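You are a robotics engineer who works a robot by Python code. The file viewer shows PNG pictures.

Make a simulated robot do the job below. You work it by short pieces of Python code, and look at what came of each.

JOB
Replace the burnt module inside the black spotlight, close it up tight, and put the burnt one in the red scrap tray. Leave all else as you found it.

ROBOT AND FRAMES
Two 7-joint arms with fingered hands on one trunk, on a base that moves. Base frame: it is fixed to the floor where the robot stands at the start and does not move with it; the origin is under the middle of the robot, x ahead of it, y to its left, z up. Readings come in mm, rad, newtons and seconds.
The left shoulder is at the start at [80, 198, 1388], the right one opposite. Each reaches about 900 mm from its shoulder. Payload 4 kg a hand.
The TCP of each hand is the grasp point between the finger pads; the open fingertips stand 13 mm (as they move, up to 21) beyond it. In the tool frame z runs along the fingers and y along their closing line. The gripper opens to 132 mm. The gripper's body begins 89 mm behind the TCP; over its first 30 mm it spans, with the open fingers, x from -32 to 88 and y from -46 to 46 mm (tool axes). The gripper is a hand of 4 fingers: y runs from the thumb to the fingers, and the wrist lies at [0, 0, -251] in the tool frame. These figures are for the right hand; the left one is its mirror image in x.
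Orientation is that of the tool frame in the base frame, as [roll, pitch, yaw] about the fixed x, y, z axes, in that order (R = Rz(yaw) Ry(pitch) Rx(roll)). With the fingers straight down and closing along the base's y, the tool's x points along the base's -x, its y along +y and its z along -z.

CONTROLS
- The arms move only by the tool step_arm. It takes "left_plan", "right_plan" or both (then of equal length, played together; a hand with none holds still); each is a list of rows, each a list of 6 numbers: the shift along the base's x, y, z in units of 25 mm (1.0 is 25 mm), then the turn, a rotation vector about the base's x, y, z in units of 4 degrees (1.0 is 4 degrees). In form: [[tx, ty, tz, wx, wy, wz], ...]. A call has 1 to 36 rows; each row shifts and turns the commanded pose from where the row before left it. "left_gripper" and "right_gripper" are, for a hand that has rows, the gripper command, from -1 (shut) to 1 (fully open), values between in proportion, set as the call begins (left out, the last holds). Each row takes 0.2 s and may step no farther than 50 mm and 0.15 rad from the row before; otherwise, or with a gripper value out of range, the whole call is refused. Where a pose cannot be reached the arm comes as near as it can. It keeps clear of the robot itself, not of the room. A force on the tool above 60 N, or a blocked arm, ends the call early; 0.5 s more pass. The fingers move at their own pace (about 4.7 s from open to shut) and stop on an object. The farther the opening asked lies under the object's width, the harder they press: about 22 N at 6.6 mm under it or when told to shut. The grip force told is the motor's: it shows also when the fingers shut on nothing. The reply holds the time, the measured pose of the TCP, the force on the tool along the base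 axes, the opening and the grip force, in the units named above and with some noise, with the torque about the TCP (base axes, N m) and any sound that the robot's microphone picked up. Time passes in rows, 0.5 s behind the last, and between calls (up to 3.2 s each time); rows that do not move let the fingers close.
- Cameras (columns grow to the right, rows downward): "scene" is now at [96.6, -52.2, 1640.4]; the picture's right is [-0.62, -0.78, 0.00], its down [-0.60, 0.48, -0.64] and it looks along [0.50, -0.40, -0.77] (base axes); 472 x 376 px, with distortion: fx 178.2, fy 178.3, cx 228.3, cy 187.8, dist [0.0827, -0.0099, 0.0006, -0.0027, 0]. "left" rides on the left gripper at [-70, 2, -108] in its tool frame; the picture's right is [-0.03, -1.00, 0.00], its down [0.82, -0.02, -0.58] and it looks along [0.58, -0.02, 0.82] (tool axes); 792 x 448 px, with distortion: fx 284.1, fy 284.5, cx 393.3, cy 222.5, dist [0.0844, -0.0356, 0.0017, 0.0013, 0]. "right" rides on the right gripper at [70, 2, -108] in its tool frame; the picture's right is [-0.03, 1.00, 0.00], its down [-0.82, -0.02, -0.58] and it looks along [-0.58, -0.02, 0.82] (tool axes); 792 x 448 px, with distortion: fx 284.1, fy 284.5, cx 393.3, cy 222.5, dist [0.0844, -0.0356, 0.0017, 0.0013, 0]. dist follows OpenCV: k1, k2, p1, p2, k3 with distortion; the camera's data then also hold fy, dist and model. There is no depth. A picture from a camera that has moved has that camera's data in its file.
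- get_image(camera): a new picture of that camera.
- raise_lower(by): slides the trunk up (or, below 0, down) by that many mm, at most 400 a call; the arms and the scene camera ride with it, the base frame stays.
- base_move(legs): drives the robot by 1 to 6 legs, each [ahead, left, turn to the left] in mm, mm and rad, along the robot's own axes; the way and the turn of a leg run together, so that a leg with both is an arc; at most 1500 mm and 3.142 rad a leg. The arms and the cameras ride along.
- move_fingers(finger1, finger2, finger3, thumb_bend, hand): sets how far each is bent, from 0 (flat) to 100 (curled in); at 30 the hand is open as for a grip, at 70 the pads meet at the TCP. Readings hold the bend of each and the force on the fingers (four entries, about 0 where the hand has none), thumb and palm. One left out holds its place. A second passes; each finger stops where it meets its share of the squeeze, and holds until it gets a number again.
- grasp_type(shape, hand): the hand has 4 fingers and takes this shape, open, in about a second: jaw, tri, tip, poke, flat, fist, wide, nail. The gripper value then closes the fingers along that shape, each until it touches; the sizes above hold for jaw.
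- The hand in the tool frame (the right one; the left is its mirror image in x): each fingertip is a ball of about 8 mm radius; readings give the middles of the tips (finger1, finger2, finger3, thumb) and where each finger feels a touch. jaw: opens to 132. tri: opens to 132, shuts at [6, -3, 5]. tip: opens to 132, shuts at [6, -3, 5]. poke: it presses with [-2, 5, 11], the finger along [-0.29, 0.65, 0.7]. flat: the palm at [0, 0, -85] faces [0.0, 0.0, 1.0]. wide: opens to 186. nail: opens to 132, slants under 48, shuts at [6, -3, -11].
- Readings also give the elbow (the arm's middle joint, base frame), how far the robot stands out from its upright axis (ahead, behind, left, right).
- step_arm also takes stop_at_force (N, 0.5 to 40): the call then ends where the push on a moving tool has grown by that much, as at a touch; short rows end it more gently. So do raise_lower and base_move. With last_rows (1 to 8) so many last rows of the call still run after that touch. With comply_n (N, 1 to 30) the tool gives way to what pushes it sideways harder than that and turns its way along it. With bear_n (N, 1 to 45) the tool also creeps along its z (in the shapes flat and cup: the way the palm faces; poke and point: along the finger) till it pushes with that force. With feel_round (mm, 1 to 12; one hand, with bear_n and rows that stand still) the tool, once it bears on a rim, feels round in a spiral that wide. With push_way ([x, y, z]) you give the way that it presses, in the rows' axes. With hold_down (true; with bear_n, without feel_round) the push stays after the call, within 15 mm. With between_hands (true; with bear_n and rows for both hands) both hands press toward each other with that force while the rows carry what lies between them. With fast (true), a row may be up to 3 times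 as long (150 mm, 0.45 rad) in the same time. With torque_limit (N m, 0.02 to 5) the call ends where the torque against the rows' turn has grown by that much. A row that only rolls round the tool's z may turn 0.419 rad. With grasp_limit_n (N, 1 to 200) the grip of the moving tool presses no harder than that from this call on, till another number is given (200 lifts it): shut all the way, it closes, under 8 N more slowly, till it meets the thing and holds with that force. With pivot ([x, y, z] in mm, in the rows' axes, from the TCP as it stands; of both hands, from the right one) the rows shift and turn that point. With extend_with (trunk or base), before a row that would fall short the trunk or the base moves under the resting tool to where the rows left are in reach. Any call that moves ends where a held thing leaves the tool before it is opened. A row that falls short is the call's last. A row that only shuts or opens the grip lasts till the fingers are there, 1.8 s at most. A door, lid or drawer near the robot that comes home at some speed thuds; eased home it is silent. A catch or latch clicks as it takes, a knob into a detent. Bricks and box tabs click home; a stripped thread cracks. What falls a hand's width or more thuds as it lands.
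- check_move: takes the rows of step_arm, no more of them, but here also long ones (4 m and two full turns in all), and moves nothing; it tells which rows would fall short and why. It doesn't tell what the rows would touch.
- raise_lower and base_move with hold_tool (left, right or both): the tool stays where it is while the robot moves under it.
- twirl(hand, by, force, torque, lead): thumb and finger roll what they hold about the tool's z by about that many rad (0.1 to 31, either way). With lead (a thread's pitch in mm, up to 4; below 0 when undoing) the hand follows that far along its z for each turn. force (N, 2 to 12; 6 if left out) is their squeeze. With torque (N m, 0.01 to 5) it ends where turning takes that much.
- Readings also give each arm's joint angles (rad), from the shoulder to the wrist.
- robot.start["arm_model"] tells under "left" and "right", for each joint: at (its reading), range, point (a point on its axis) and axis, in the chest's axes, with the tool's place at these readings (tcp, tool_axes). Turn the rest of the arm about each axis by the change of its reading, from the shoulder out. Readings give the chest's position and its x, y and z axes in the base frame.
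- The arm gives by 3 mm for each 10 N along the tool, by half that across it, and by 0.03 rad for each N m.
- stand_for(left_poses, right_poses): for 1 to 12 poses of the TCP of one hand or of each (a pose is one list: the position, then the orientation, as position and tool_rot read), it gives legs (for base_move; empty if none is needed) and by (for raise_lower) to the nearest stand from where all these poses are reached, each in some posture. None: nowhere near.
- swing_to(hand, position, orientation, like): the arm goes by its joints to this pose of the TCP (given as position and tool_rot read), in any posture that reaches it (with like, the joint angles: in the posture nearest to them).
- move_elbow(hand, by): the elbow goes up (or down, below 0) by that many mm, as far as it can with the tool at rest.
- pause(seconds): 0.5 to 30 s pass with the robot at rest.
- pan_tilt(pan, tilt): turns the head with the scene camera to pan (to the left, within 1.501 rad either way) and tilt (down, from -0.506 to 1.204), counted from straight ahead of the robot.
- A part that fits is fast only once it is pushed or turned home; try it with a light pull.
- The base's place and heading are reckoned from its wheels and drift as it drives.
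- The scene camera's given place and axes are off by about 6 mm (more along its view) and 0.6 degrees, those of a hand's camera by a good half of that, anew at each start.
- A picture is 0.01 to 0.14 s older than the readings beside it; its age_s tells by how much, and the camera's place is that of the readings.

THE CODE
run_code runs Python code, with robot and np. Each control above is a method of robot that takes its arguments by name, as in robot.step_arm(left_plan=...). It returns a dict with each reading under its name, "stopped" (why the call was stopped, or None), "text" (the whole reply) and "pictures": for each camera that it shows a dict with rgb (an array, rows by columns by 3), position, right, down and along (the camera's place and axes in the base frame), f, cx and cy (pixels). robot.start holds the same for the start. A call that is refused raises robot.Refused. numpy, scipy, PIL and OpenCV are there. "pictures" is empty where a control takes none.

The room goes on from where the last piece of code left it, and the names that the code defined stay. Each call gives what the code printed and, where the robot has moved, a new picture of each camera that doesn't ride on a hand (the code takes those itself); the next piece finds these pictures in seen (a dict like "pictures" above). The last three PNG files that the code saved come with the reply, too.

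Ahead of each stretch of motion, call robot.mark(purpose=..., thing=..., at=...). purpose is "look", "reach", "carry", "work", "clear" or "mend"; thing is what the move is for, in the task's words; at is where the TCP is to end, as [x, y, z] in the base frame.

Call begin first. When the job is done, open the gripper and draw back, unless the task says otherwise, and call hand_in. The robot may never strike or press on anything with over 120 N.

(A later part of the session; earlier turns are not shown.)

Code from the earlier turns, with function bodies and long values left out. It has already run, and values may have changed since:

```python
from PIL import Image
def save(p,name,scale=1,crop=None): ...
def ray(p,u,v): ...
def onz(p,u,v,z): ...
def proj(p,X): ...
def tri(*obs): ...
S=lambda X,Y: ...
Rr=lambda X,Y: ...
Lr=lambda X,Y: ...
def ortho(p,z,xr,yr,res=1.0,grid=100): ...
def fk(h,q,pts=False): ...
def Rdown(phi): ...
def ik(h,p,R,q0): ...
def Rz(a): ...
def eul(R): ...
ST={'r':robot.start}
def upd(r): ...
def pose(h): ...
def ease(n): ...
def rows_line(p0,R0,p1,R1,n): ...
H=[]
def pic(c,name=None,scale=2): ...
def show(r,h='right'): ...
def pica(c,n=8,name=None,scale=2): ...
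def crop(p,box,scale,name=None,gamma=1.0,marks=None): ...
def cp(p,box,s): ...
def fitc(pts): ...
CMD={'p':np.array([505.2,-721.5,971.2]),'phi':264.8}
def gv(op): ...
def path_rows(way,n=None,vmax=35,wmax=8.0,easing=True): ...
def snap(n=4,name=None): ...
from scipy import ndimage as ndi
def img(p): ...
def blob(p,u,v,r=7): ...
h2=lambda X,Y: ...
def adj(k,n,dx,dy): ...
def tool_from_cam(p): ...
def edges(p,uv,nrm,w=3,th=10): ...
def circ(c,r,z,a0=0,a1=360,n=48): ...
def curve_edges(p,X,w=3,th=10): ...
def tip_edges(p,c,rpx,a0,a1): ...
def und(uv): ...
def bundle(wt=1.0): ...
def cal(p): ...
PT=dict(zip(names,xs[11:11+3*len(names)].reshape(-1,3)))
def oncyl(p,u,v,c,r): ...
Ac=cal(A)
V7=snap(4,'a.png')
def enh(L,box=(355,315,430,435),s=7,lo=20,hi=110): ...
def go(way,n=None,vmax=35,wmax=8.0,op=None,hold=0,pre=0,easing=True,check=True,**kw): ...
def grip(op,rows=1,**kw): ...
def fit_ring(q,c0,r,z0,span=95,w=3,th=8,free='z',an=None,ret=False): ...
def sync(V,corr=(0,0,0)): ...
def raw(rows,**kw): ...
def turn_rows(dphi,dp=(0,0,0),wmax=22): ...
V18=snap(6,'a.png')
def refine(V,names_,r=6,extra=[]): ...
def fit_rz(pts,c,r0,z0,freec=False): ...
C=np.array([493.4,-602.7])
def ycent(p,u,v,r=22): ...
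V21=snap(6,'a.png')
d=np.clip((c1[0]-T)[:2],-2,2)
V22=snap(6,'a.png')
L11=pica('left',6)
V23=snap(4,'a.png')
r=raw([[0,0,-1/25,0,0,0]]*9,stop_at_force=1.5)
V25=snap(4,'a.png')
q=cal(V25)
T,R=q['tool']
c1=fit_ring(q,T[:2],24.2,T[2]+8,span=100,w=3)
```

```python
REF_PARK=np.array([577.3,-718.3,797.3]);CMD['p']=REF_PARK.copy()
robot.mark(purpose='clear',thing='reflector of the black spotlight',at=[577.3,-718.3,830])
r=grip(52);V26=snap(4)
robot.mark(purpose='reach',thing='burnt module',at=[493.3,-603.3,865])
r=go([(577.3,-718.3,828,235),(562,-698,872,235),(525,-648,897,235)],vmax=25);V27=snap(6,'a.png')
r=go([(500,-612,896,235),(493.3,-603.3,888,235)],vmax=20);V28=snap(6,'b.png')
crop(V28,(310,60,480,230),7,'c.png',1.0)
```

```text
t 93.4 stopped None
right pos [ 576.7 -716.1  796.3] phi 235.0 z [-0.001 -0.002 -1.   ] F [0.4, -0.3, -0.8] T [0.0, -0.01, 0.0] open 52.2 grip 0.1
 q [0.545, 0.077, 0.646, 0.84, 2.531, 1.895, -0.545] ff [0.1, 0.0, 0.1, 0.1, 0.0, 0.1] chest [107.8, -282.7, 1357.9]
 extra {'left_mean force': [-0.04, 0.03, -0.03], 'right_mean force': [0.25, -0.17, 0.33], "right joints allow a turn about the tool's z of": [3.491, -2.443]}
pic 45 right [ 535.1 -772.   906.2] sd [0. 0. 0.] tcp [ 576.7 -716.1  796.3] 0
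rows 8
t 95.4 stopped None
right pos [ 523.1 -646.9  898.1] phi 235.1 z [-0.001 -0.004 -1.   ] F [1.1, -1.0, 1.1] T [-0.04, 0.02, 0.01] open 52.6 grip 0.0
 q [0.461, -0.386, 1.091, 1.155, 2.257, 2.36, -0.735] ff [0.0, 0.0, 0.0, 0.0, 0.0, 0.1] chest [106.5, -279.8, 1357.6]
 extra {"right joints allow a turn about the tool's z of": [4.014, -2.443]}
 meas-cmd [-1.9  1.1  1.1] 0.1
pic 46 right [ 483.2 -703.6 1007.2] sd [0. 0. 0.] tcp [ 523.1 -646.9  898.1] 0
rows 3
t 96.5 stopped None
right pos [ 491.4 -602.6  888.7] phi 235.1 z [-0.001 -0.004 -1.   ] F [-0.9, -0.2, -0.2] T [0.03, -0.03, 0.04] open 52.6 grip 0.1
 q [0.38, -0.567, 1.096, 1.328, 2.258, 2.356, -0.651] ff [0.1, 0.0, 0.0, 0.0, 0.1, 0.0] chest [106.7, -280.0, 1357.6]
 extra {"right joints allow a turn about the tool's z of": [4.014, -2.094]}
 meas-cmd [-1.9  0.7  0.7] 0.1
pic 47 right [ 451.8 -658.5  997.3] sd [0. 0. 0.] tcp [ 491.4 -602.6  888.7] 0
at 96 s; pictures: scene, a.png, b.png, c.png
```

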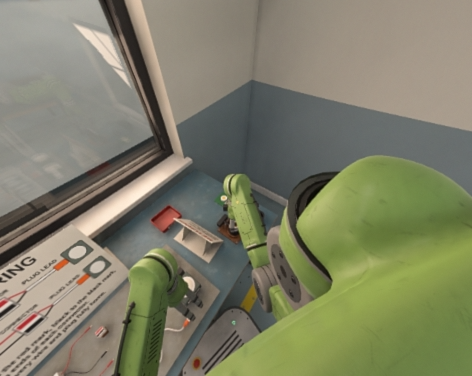

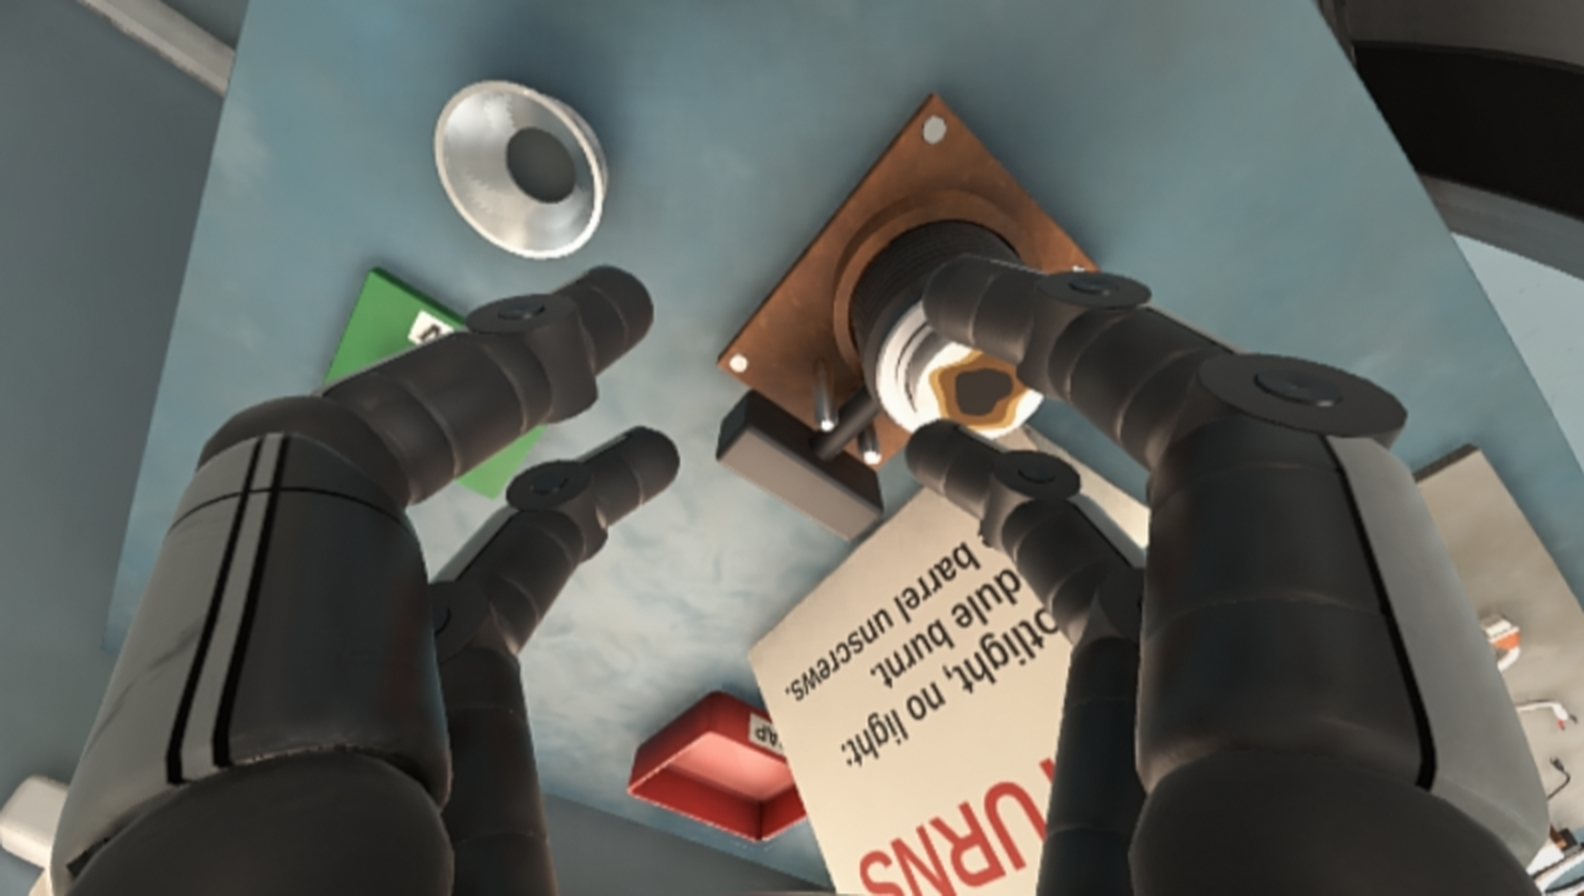

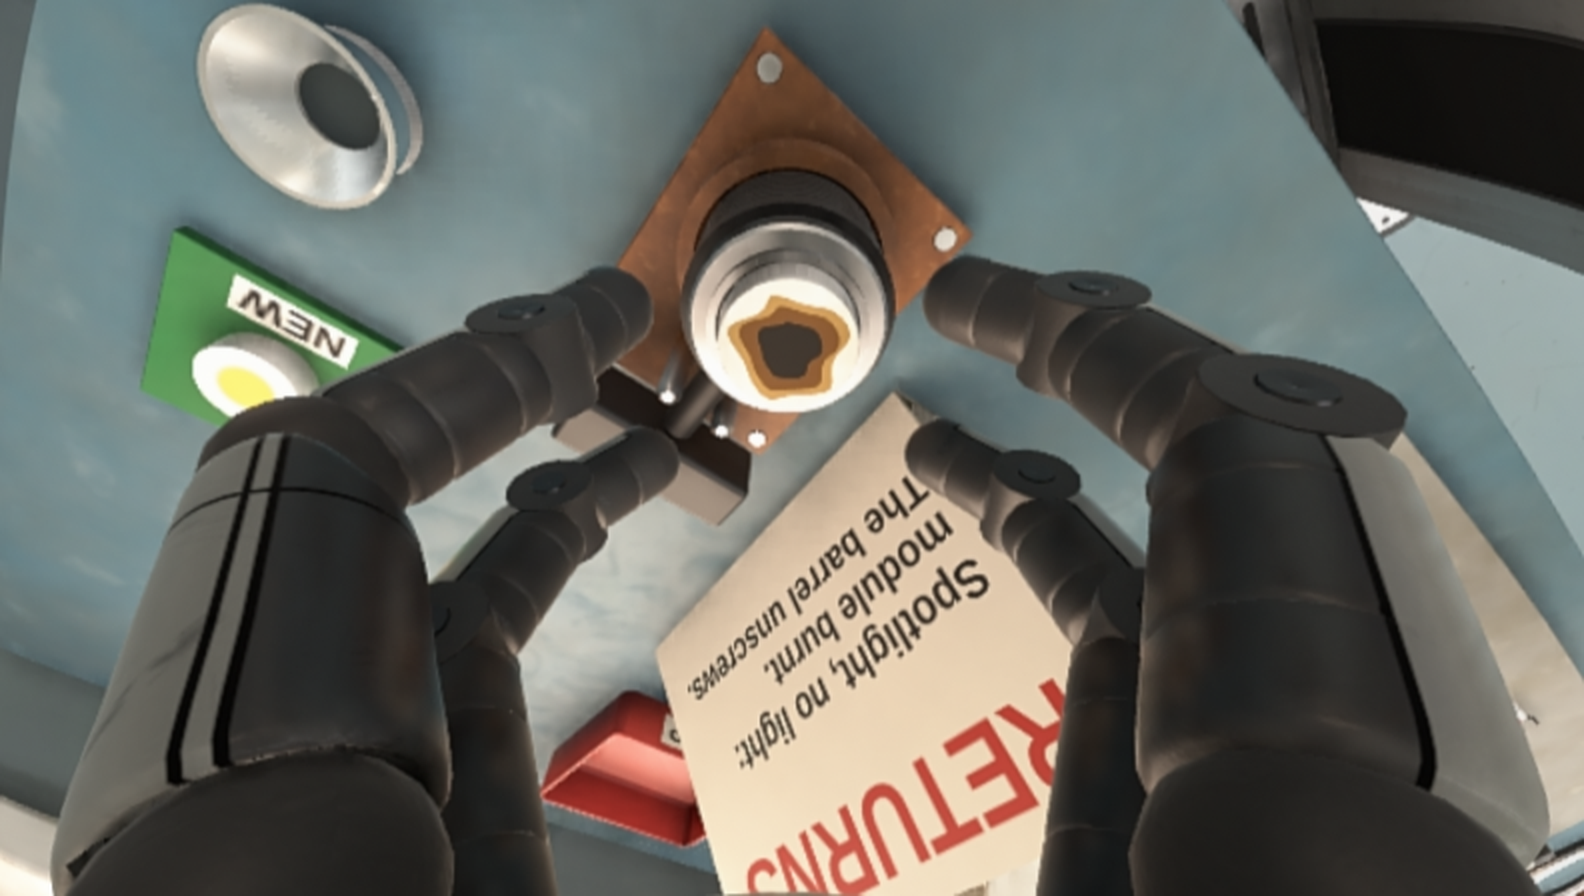

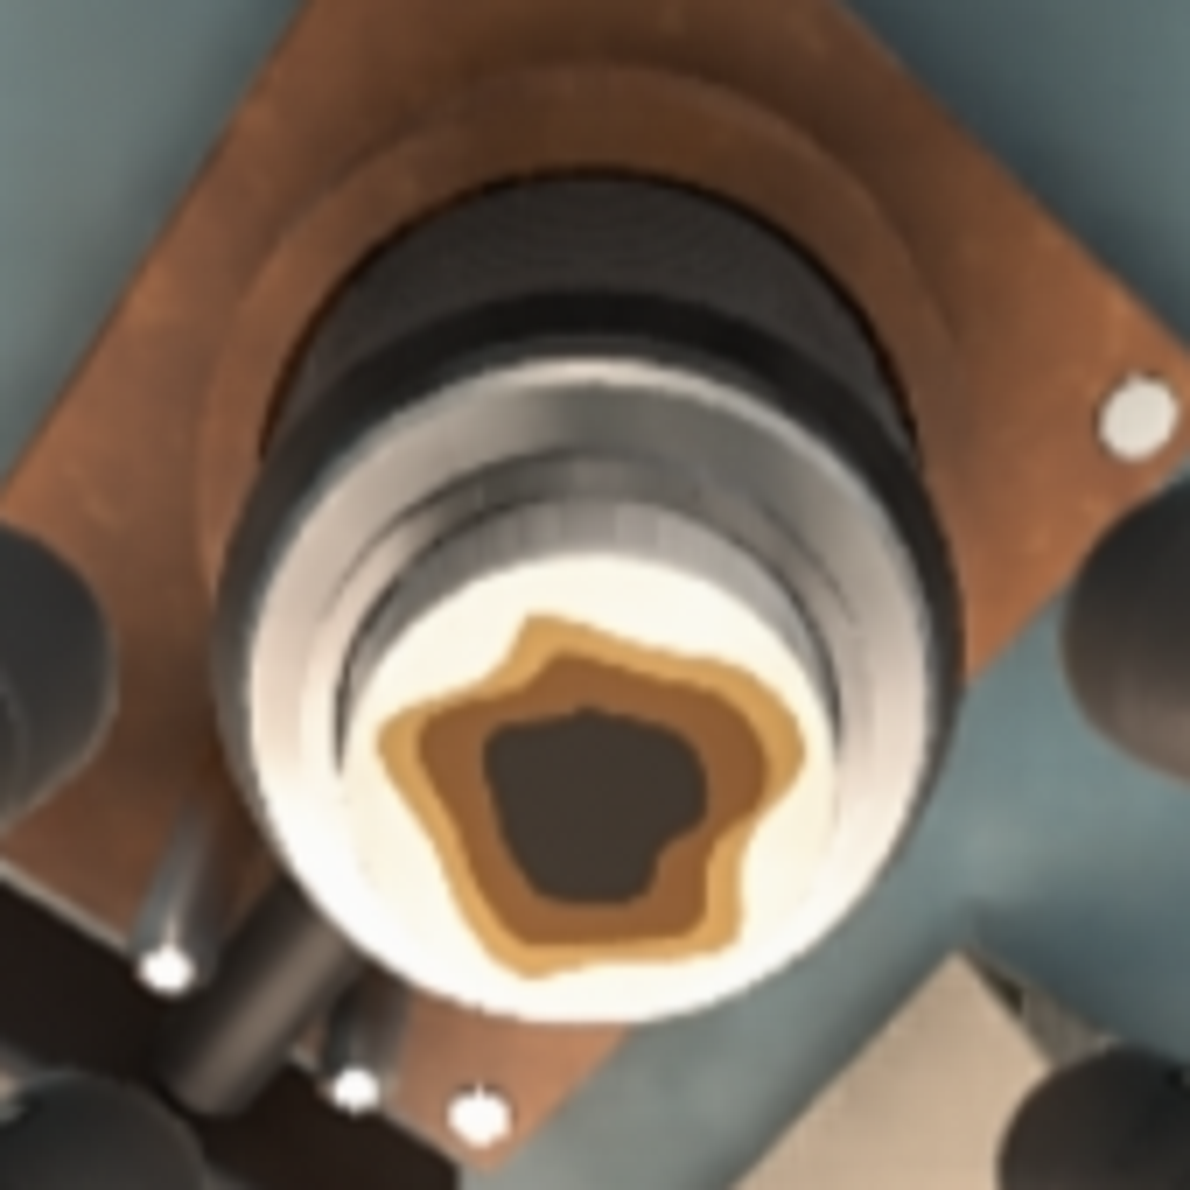

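```python
q27=refine(V27,['nr','fr'],7);q28=refine(V28,['nr','nl'],8,[(PT['fl'],blob(V28,*h2(757,438),r=5),.3)]);print(q28['tool'][0])
e=cp(q28,(310,60),7)
def darkc(p,u,v,r=24):
    I=img(p);u0,v0=int(u),int(v);w=I[v0-r:v0+r+1,u0-r:u0+r+1];m=(w[...,0]<105)
    l,_=ndi.label(m);m=l==l[r,r];yy,xx=np.nonzero(m);return u0-r+xx.mean(),v0-r+yy.mean()
print(tri((q27,*darkc(V27,*h2(982,393))),(q28,*darkc(V28,*h2(790,349)))))
C=np.array([493.4,-603.2])
print('module top',fit_rz([e(590,553),e(450,590),e(725,590),e(348,740),e(832,740),e(385,650),e(795,660),e(590,1024)],C,17.4,863,True))
print('module emerges',fit_rz([e(590,497),e(450,538),e(725,538),e(340,720),e(837,720),e(375,620),e(805,620)],C,18,853,True))
print('seat outer',fit_rz([e(590,452),e(450,487),e(380,545),e(335,615),e(800,545),e(850,620)],C,20,851,True))
print('neck top',fit_rz([e(590,360),e(248,700),e(928,700),e(350,460),e(830,460),e(300,880),e(880,865)],C,25,851,True))
for r_ in (17.4,18,19,20): print(r_,[oncyl(*e(590,y),C,r_)[2].round(1) for y in (553,497,452)])
qq=cal(V18);q7=cal(V7)
print('tray fr',tri((q27,*h2(628,797)),(qq,*h2(960,714)),(q7,*h2(888,830)),(cal(V21),*h2(551,772))))
print('tray nr',tri((q27,*h2(700,722)),(qq,*h2(966,650)),(q7,*h2(903,761)),(cal(V21),*h2(613,708))))
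print('tray fl',[onz(q27,*h2(758,840),z) for z in (812,816)])
print('card top',tri((Ac,*h2(590,836)),(H[5],517/3,650/3)),tri((Ac,*h2(912,757)),(qq,*h2(1407,313))))
crop(q27,(420,130,540,240),9,'a.png',1.8)
L13=pica('left',8);crop(L13,(360,355,425,415),14,'b.png',1.0)
```

```text
refine [-0.792  0.156  0.153  0.072  0.289  0.114] [ 0.135 -0.146  0.101  0.123]
refine [-1.061 -0.461  0.24  -0.161  0.466  0.341] [-0.39  -0.054  0.602 -0.05   0.042 -0.113]
[ 492.473 -603.225  889.178]
(array([ 492.745, -602.854,  863.501]), [0.0, 0.0])
module top (array([  17.209,  864.463,  492.94 , -603.096]), array([ 0.2,  0.2,  0.2, -0.4, -0.2,  0. , -0.2,  0.2]))
module emerges (array([  17.847,  854.758,  493.026, -602.965]), array([ 0.1,  0.1, -0. ,  0.1,  0.1, -0.2, -0.1]))
seat outer (array([  20.151,  852.164,  492.953, -602.881]), array([ 0. ,  0.1, -0. , -0. , -0.1,  0.1]))
neck top (array([  25.175,  851.322,  493.034, -603.203]), array([ 0.4, -0.4, -0.3, -0.2,  0. ,  0.4,  0. ]))
17.4 [np.float64(863.8), np.float64(852.8), np.float64(842.7)]
18 [np.float64(865.6), np.float64(854.7), np.float64(844.8)]
19 [np.float64(868.5), np.float64(857.9), np.float64(848.2)]
20 [np.float64(871.4), np.float64(861.0), np.float64(851.6)]
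tray fr (array([ 823.1 , -423.08,  813.02]), [1.6, 0.2, 0.3, 1.5])
tray nr (array([ 745.527, -445.052,  807.751]), [6.7, 6.5, 2.7, 1.8])
tray fl [array([ 797.975, -314.896,  812.   ]), array([ 791.341, -323.062,  816.   ])]
card top (array([ 666.332, -393.638,  915.554]), [0.7, 0.7]) (array([ 469.302, -453.699,  911.193]), [0.4, 0.4])
pic 48 left [ 366.4 -209.5 1044.7] sd [0. 0. 0.] tcp [ 491.4 -602.6  888.7] 0
at 96 s; pictures: a.png, b.png
```

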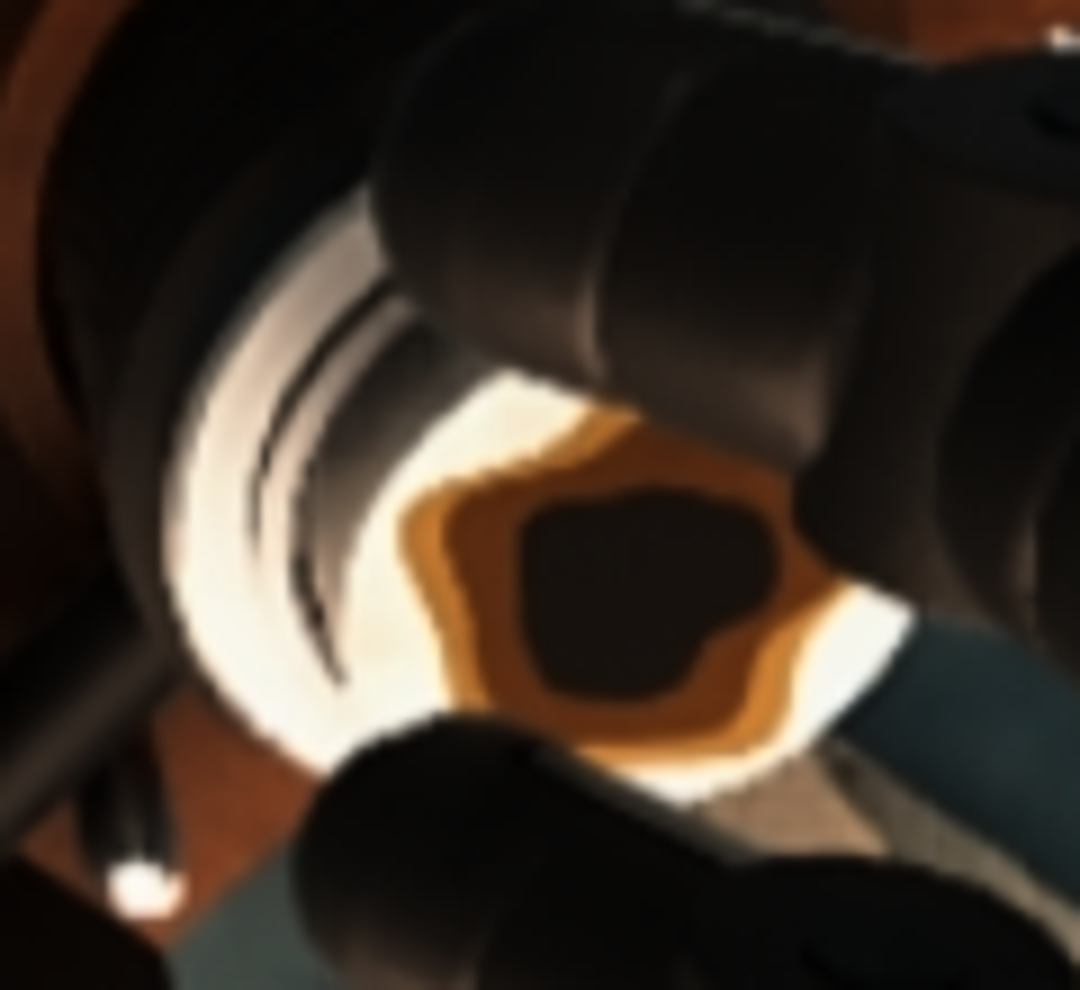

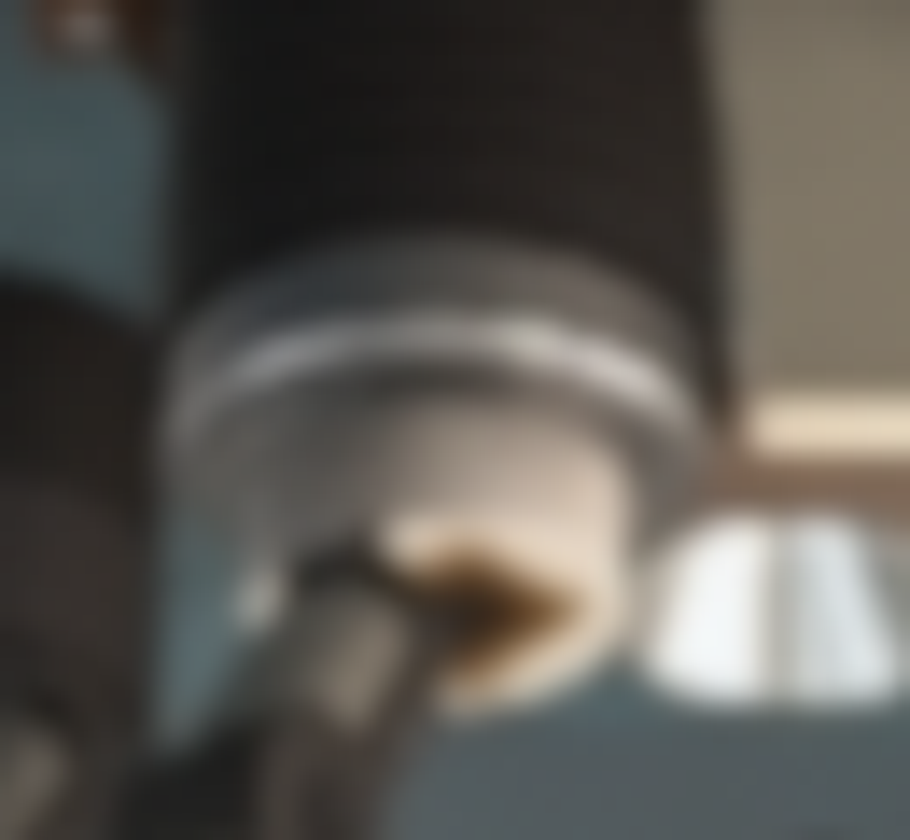

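```python
C=np.array([492.95,-603.05]);CMD['p']=q28['tool'][0].copy()
r=go([(C[0],C[1],866.2,235)],vmax=6,op=36,stop_at_force=3);V29=snap(6,'a.png')
q=refine(V29,['nr'],9);T,R=q['tool'];print(T,r['right_fingertips'])
c1=fit_ring(q,C,17.35,863.8,span=85,w=2,an=235);print(c1,c1[0]-T)
print(fit_ring(q,C,17.35,863.8,span=85,w=2,an=235,free='r'))
crop(q,(300,90,490,250),6,'b.png',1.3,[circ(C,17.35,863.8),circ(C,25.2,851.4)])
```

```text
rows 5
t 97.9 stopped None
right pos [ 492.8 -602.3  865.2] phi 235.1 z [-0.003 -0.004 -1.   ] F [0.2, -0.3, -0.2] T [-0.02, 0.01, 0.0] open 36.2 grip 0.1
 q [0.38, -0.527, 1.014, 1.321, 2.316, 2.272, -0.593] ff [0.0, 0.0, 0.0, 0.0, 0.0, 0.0] chest [106.7, -280.0, 1357.6]
 extra {"right joints allow a turn about the tool's z of": [3.84, -2.443]}
 meas-cmd [-0.15  0.75 -1.  ] 0.1
pic 49 right [ 452.4 -659.7  974.7] sd [0. 0. 0.] tcp [ 492.8 -602.3  865.2] 0
refine [-0.142  0.284 -0.001  0.077  0.038 -0.05 ] [0.067 0.026]
[ 493.674 -603.348  866.386] [[18.4, 25.7, 5.0], [-18.0, 26.2, 5.0], [-18.1, -26.3, 5.0], [17.8, -26.3, 5.2]]
(array([ 493.517, -602.09 ,  861.344]), 57, 0.04) [-0.156  1.257 -5.042]
(array([ 492.69 , -603.259,   16.94 ]), 57, 0.04)
at 98 s; pictures: scene, a.png, b.png
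```

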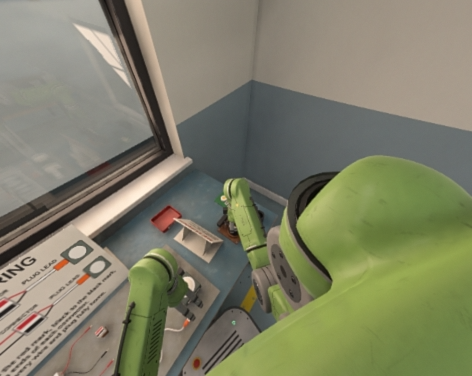

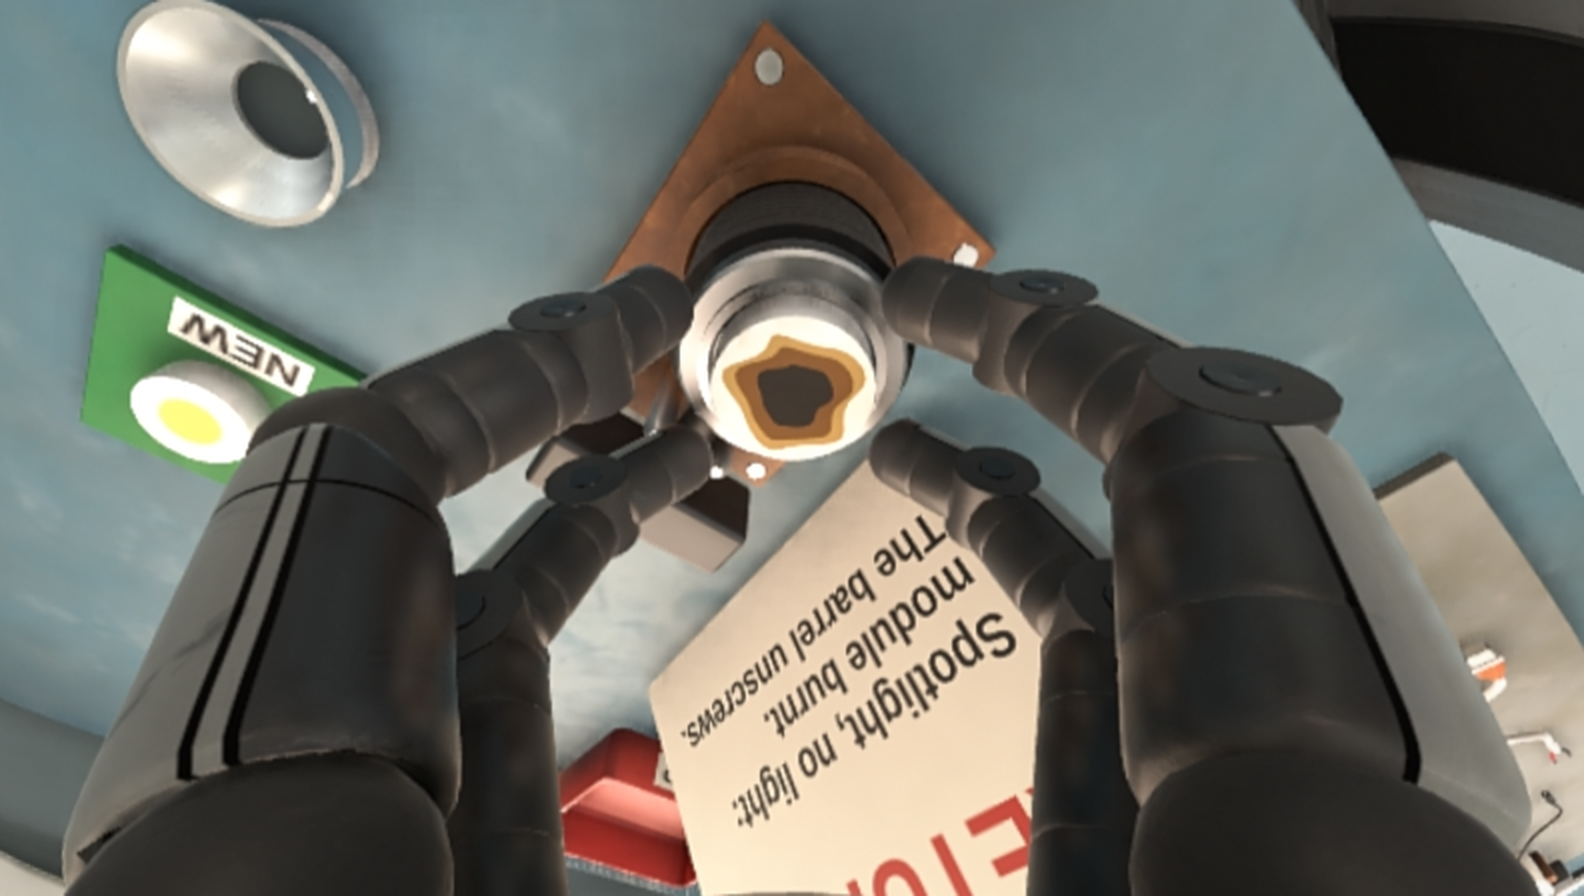

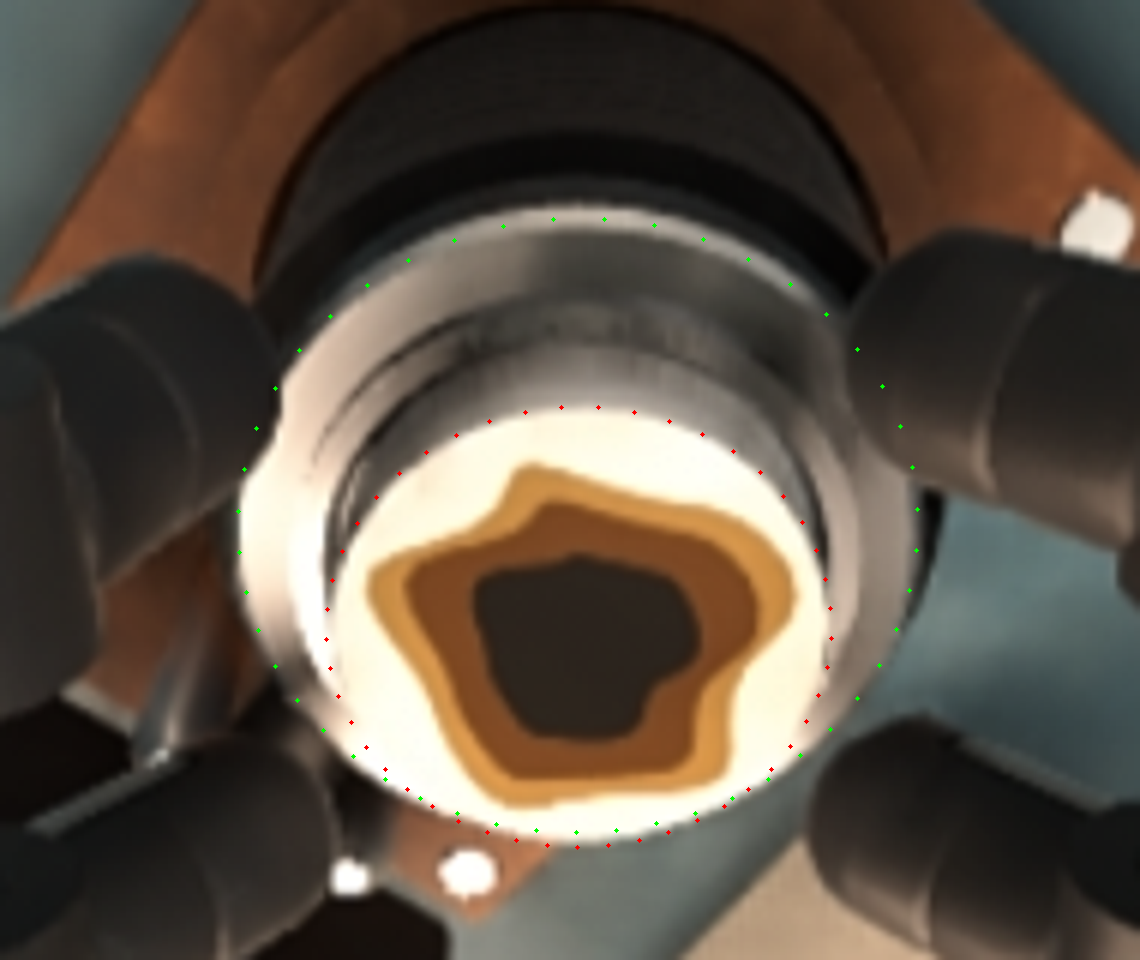

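```python
CMD['p']=T.copy()
r=raw([[-.8/25,.2/25,-.7/25,0,0,0]]+[[0]*6]*7,right_gripper=-1,grasp_limit_n=6);V30=snap(6,'a.png');print(r['right_fingertips'])
q30=refine(V30,['nr'],9);print(q30['tool'][0])
MOD_SEAT=CMD['p'].copy()
if 10<r['right_opening']<24 and min(np.array(r['right_finger forces'])[[0,1,2,4]])>1:
    robot.mark(purpose='carry',thing='burnt module',at=[765,-380,802])
    r=raw([[0,0,2.5/25,0,0,0]]*4,stop_at_force=2.5);V31=snap(4,'a.png')
    L14=pica('left',6);crop(L14,(340,310,450,448),7,'c.png',0.6)
    Image.fromarray(np.hstack([crop(V,(320,80,470,250),5,None,1.0) for V in (V30,V31)])).save('b.png')
```

```text
t 99.5 stopped None
right pos [ 492.3 -602.4  865. ] phi 235.1 z [-0.001 -0.004 -1.   ] F [-0.7, 0.1, 0.9] T [-0.02, -0.02, -0.04] open 19.4 grip 4.7
 q [0.38, -0.531, 1.012, 1.325, 2.318, 2.269, -0.593] ff [2.5, 2.4, 2.8, 0.1, 2.4, 0.0] chest [106.6, -279.9, 1357.6]
 extra {'left_mean force': [0.2, 0.02, 0.01], 'right_mean force': [0.33, 0.0, 1.52], 'right_touch': [[14.7, 15.1, 11.8], [-14.0, 15.3, 9.9], [-13.7, -15.3, 13.4], [13.5, -10.1, 7.1]], "right joints allow a turn about the tool's z of": [3.84, -2.443]}
 cmd {'p': array([ 492.874, -603.148,  865.686]), 'phi': np.float64(235.0)}
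pic 50 right [ 452.5 -660.   973.5] sd [0. 0. 0.] tcp [ 492.3 -602.4  865. ] 0
[[18.0, 17.2, 3.2], [-17.7, 18.6, 3.1], [-17.4, -16.1, 3.1], [18.4, -12.5, 3.8]]
refine [-0.532  0.841 -0.011  0.225  0.14  -0.164] [0.219 0.065]
[ 493.353 -603.292  865.06 ]
t 100.5 stopped stopped in row 3 (right hand): the force on the tool changed by as much as was asked; the commanded pose now lies on the row's line, as far along as the tool got
right pos [ 492.  -601.3  867.1] phi 235.1 z [-0.001 -0.004 -1.   ] F [0.1, 0.0, 1.2] T [-0.02, -0.03, 0.01] open 18.1 grip 4.9
 q [0.38, -0.534, 1.018, 1.328, 2.314, 2.276, -0.597] ff [4.0, 3.7, 4.2, 0.1, 2.4, 0.1] chest [106.6, -279.8, 1357.7]
 extra {'right_touch': [[13.0, 14.7, 11.8], [-13.6, 14.9, 10.3], [-14.3, -16.4, 13.5], [12.9, -11.7, 7.8]], "right joints allow a turn about the tool's z of": [3.84, -2.443], 'stopped in row 3 (right hand)': "the force on the tool changed by as much as was asked; the commanded pose now lies on the row's line, as far along as the tool got"}
 cmd {'p': array([ 492.874, -603.148,  865.686]), 'phi': np.float64(235.0)}
pic 51 right [ 451.3 -659.8  975.5] sd [0. 0. 0.] tcp [ 492.  -601.3  867.1] 0
pic 52 left [ 366.3 -209.3 1044.7] sd [0. 0. 0.] tcp [ 492.  -601.3  867.1] 0
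at 101 s; pictures: scene, a.png, c.png, b.png
```

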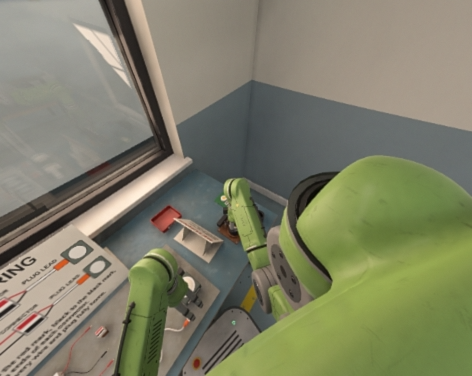

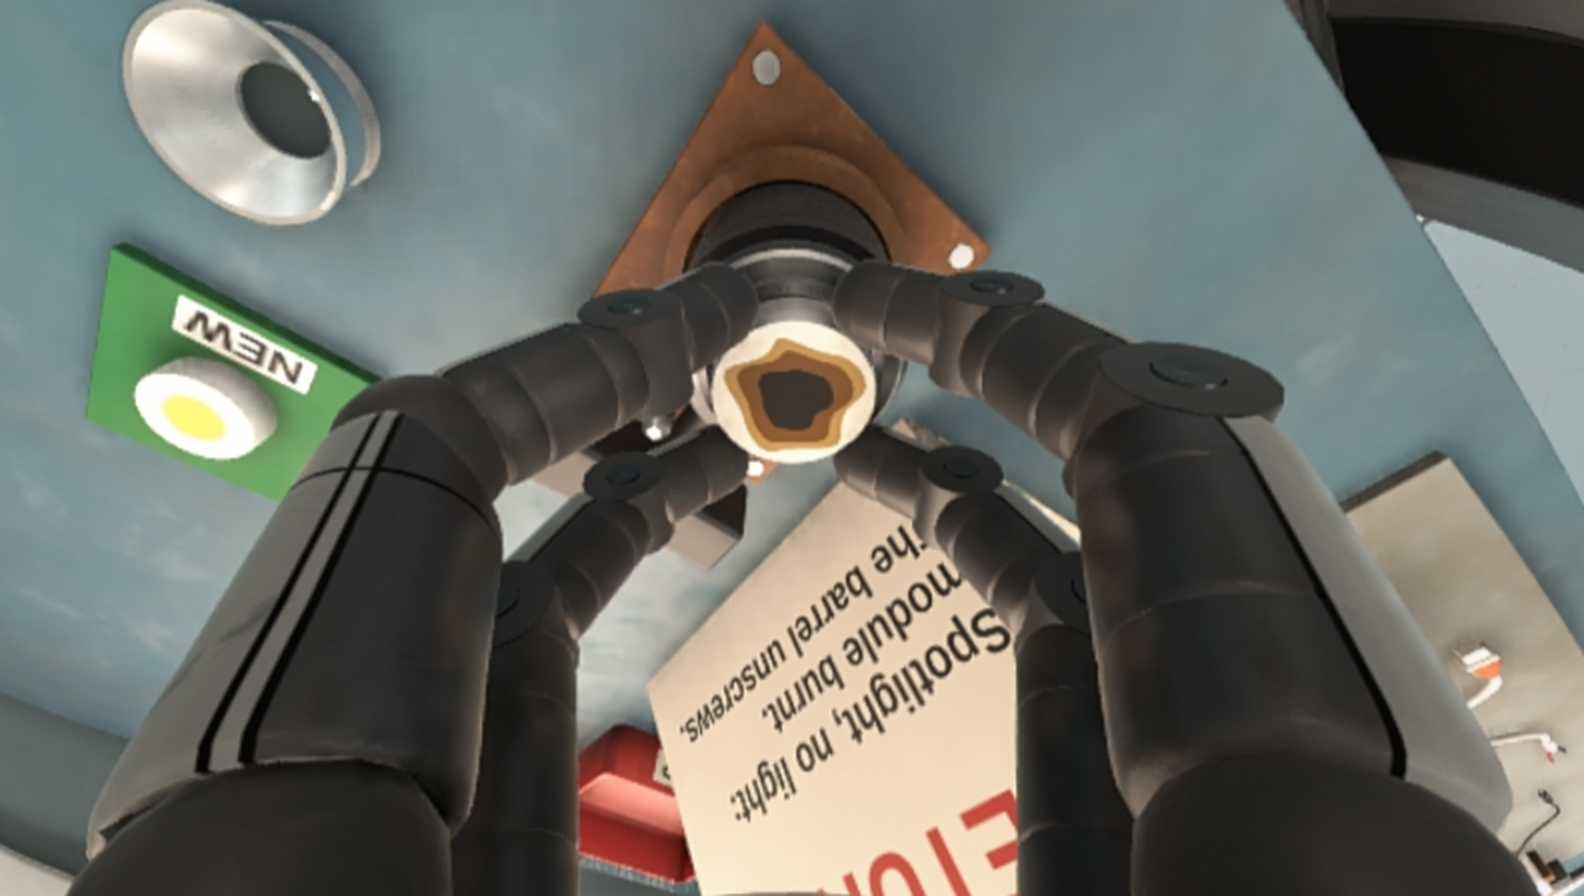

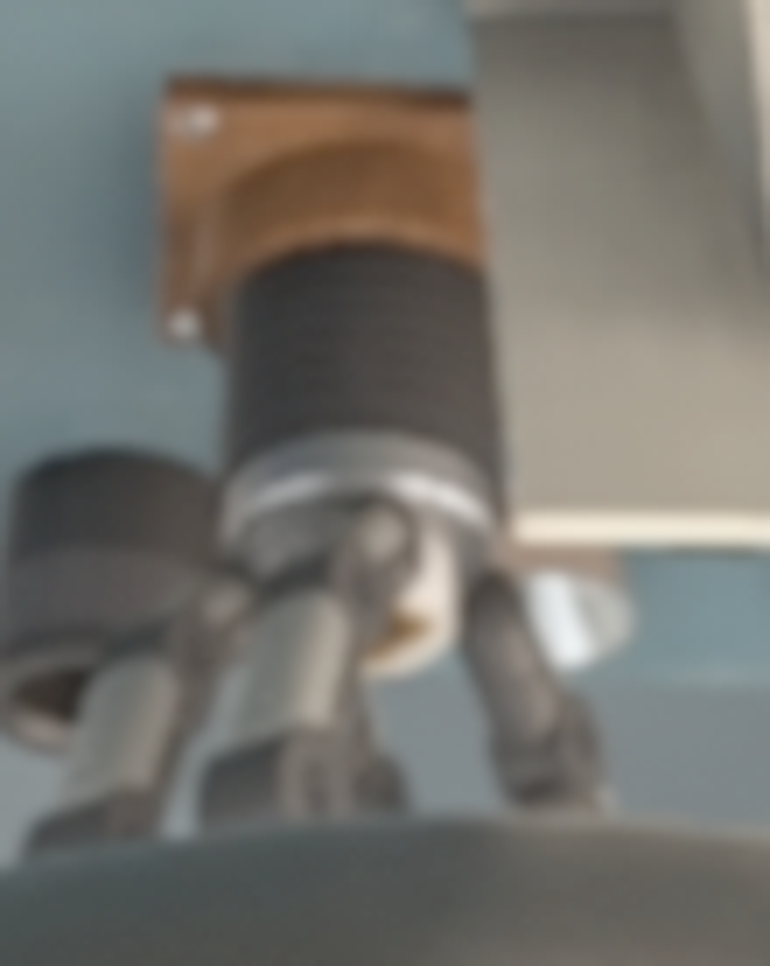

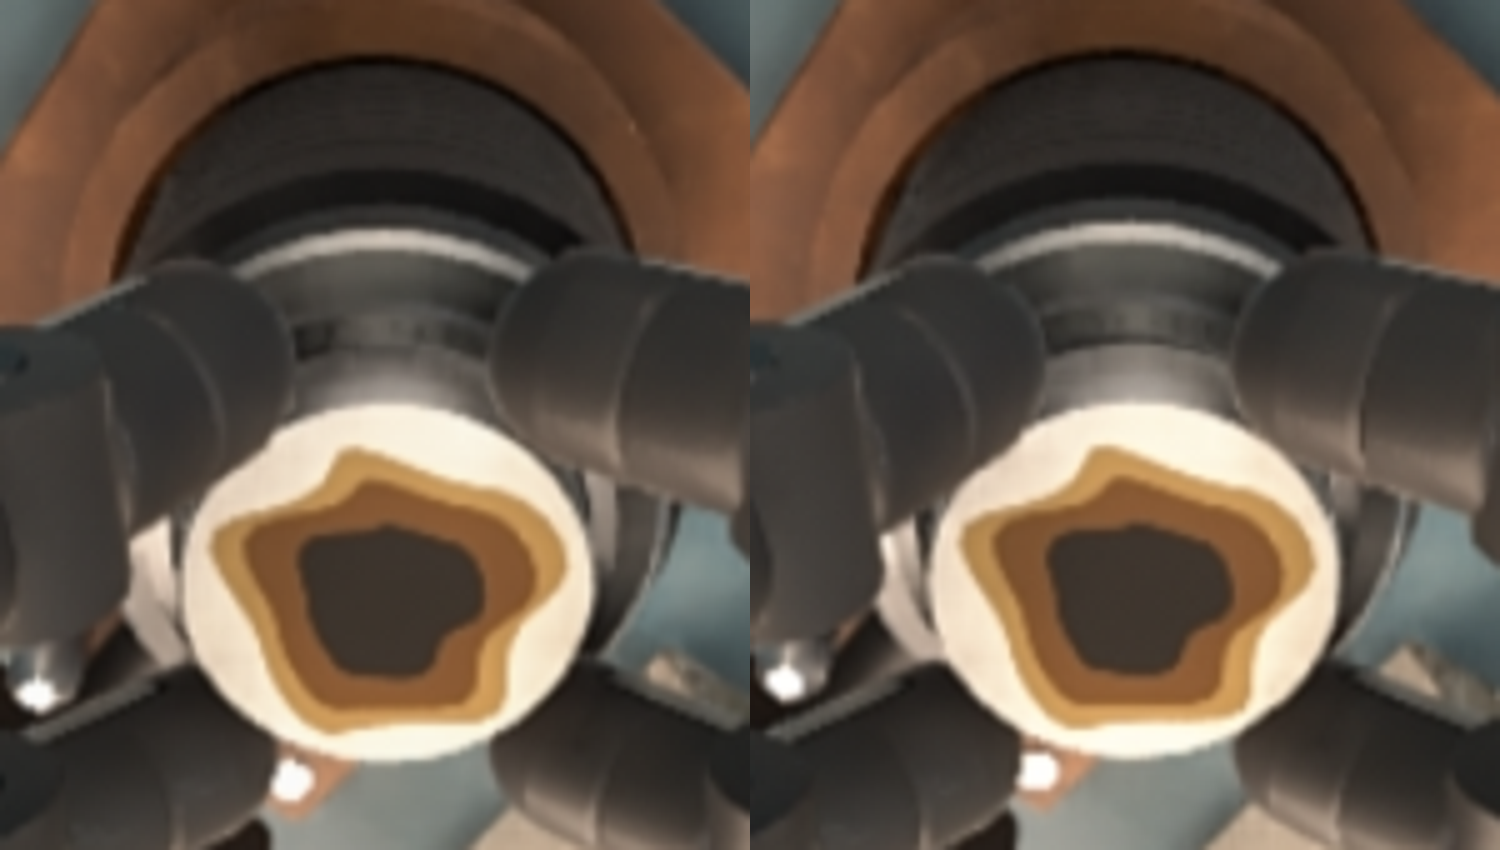

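```python
q31=refine(V31,['nr','nl'],8);CMD['p']=q31['tool'][0].copy();print(CMD,ST['r']['right_fingertips'])
r=raw([[0,0,2/25,0,0,0]]*6+[[0]*6]*2,stop_at_force=3.5);V32=snap(4,'a.png');print(r['right_fingertips'])
L14=pica('left',6);crop(L14,(340,310,450,448),7,'c.png',0.6)
Image.fromarray(np.hstack([crop(V,(320,80,470,250),5,None,1.0) for V in (V31,V32)])).save('b.png')
```

```text
refine [ 0.082  0.502  0.696  0.246  0.098 -0.817] [ 0.203 -0.553 -0.162  0.899]
{'p': array([ 492.927, -603.098,  868.001]), 'phi': np.float64(235.0)} [[18.1, 16.6, 4.0], [-18.4, 16.1, 4.2], [-17.6, -17.4, 4.6], [18.7, -13.5, 3.6]]
t 102.3 stopped None
right pos [ 492.8 -600.9  877.8] phi 235.1 z [-0.002 -0.005 -1.   ] F [-0.1, 0.0, -0.2] T [-0.03, -0.01, 0.0] open 18.1 grip 3.4
 q [0.379, -0.548, 1.054, 1.33, 2.285, 2.318, -0.623] ff [1.8, 2.0, 1.5, 0.0, 1.9, 0.1] chest [106.7, -279.9, 1357.6]
 extra {'left_mean force': [-0.07, -0.08, -0.46], 'right_mean force': [-0.46, -0.17, -0.09], 'right_touch': [[12.9, 12.6, 4.0], [-13.1, 12.6, 3.9], [-13.8, -11.0, 3.9], [13.1, -9.0, 3.7]], "right joints allow a turn about the tool's z of": [4.014, -2.443]}
 cmd {'p': array([ 492.927, -603.098,  880.001]), 'phi': np.float64(235.0)}
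pic 53 right [ 451.9 -657.8  986.7] sd [0. 0. 0.] tcp [ 492.8 -600.9  877.8] 0
[[18.6, 15.5, 3.4], [-18.4, 16.1, 4.2], [-18.5, -14.0, 3.7], [19.2, -11.7, 4.0]]
pic 54 left [ 366.4 -209.4 1044.7] sd [0. 0. 0.] tcp [ 492.8 -600.9  877.8] 0
at 102 s; pictures: scene, a.png, c.png, b.png
```

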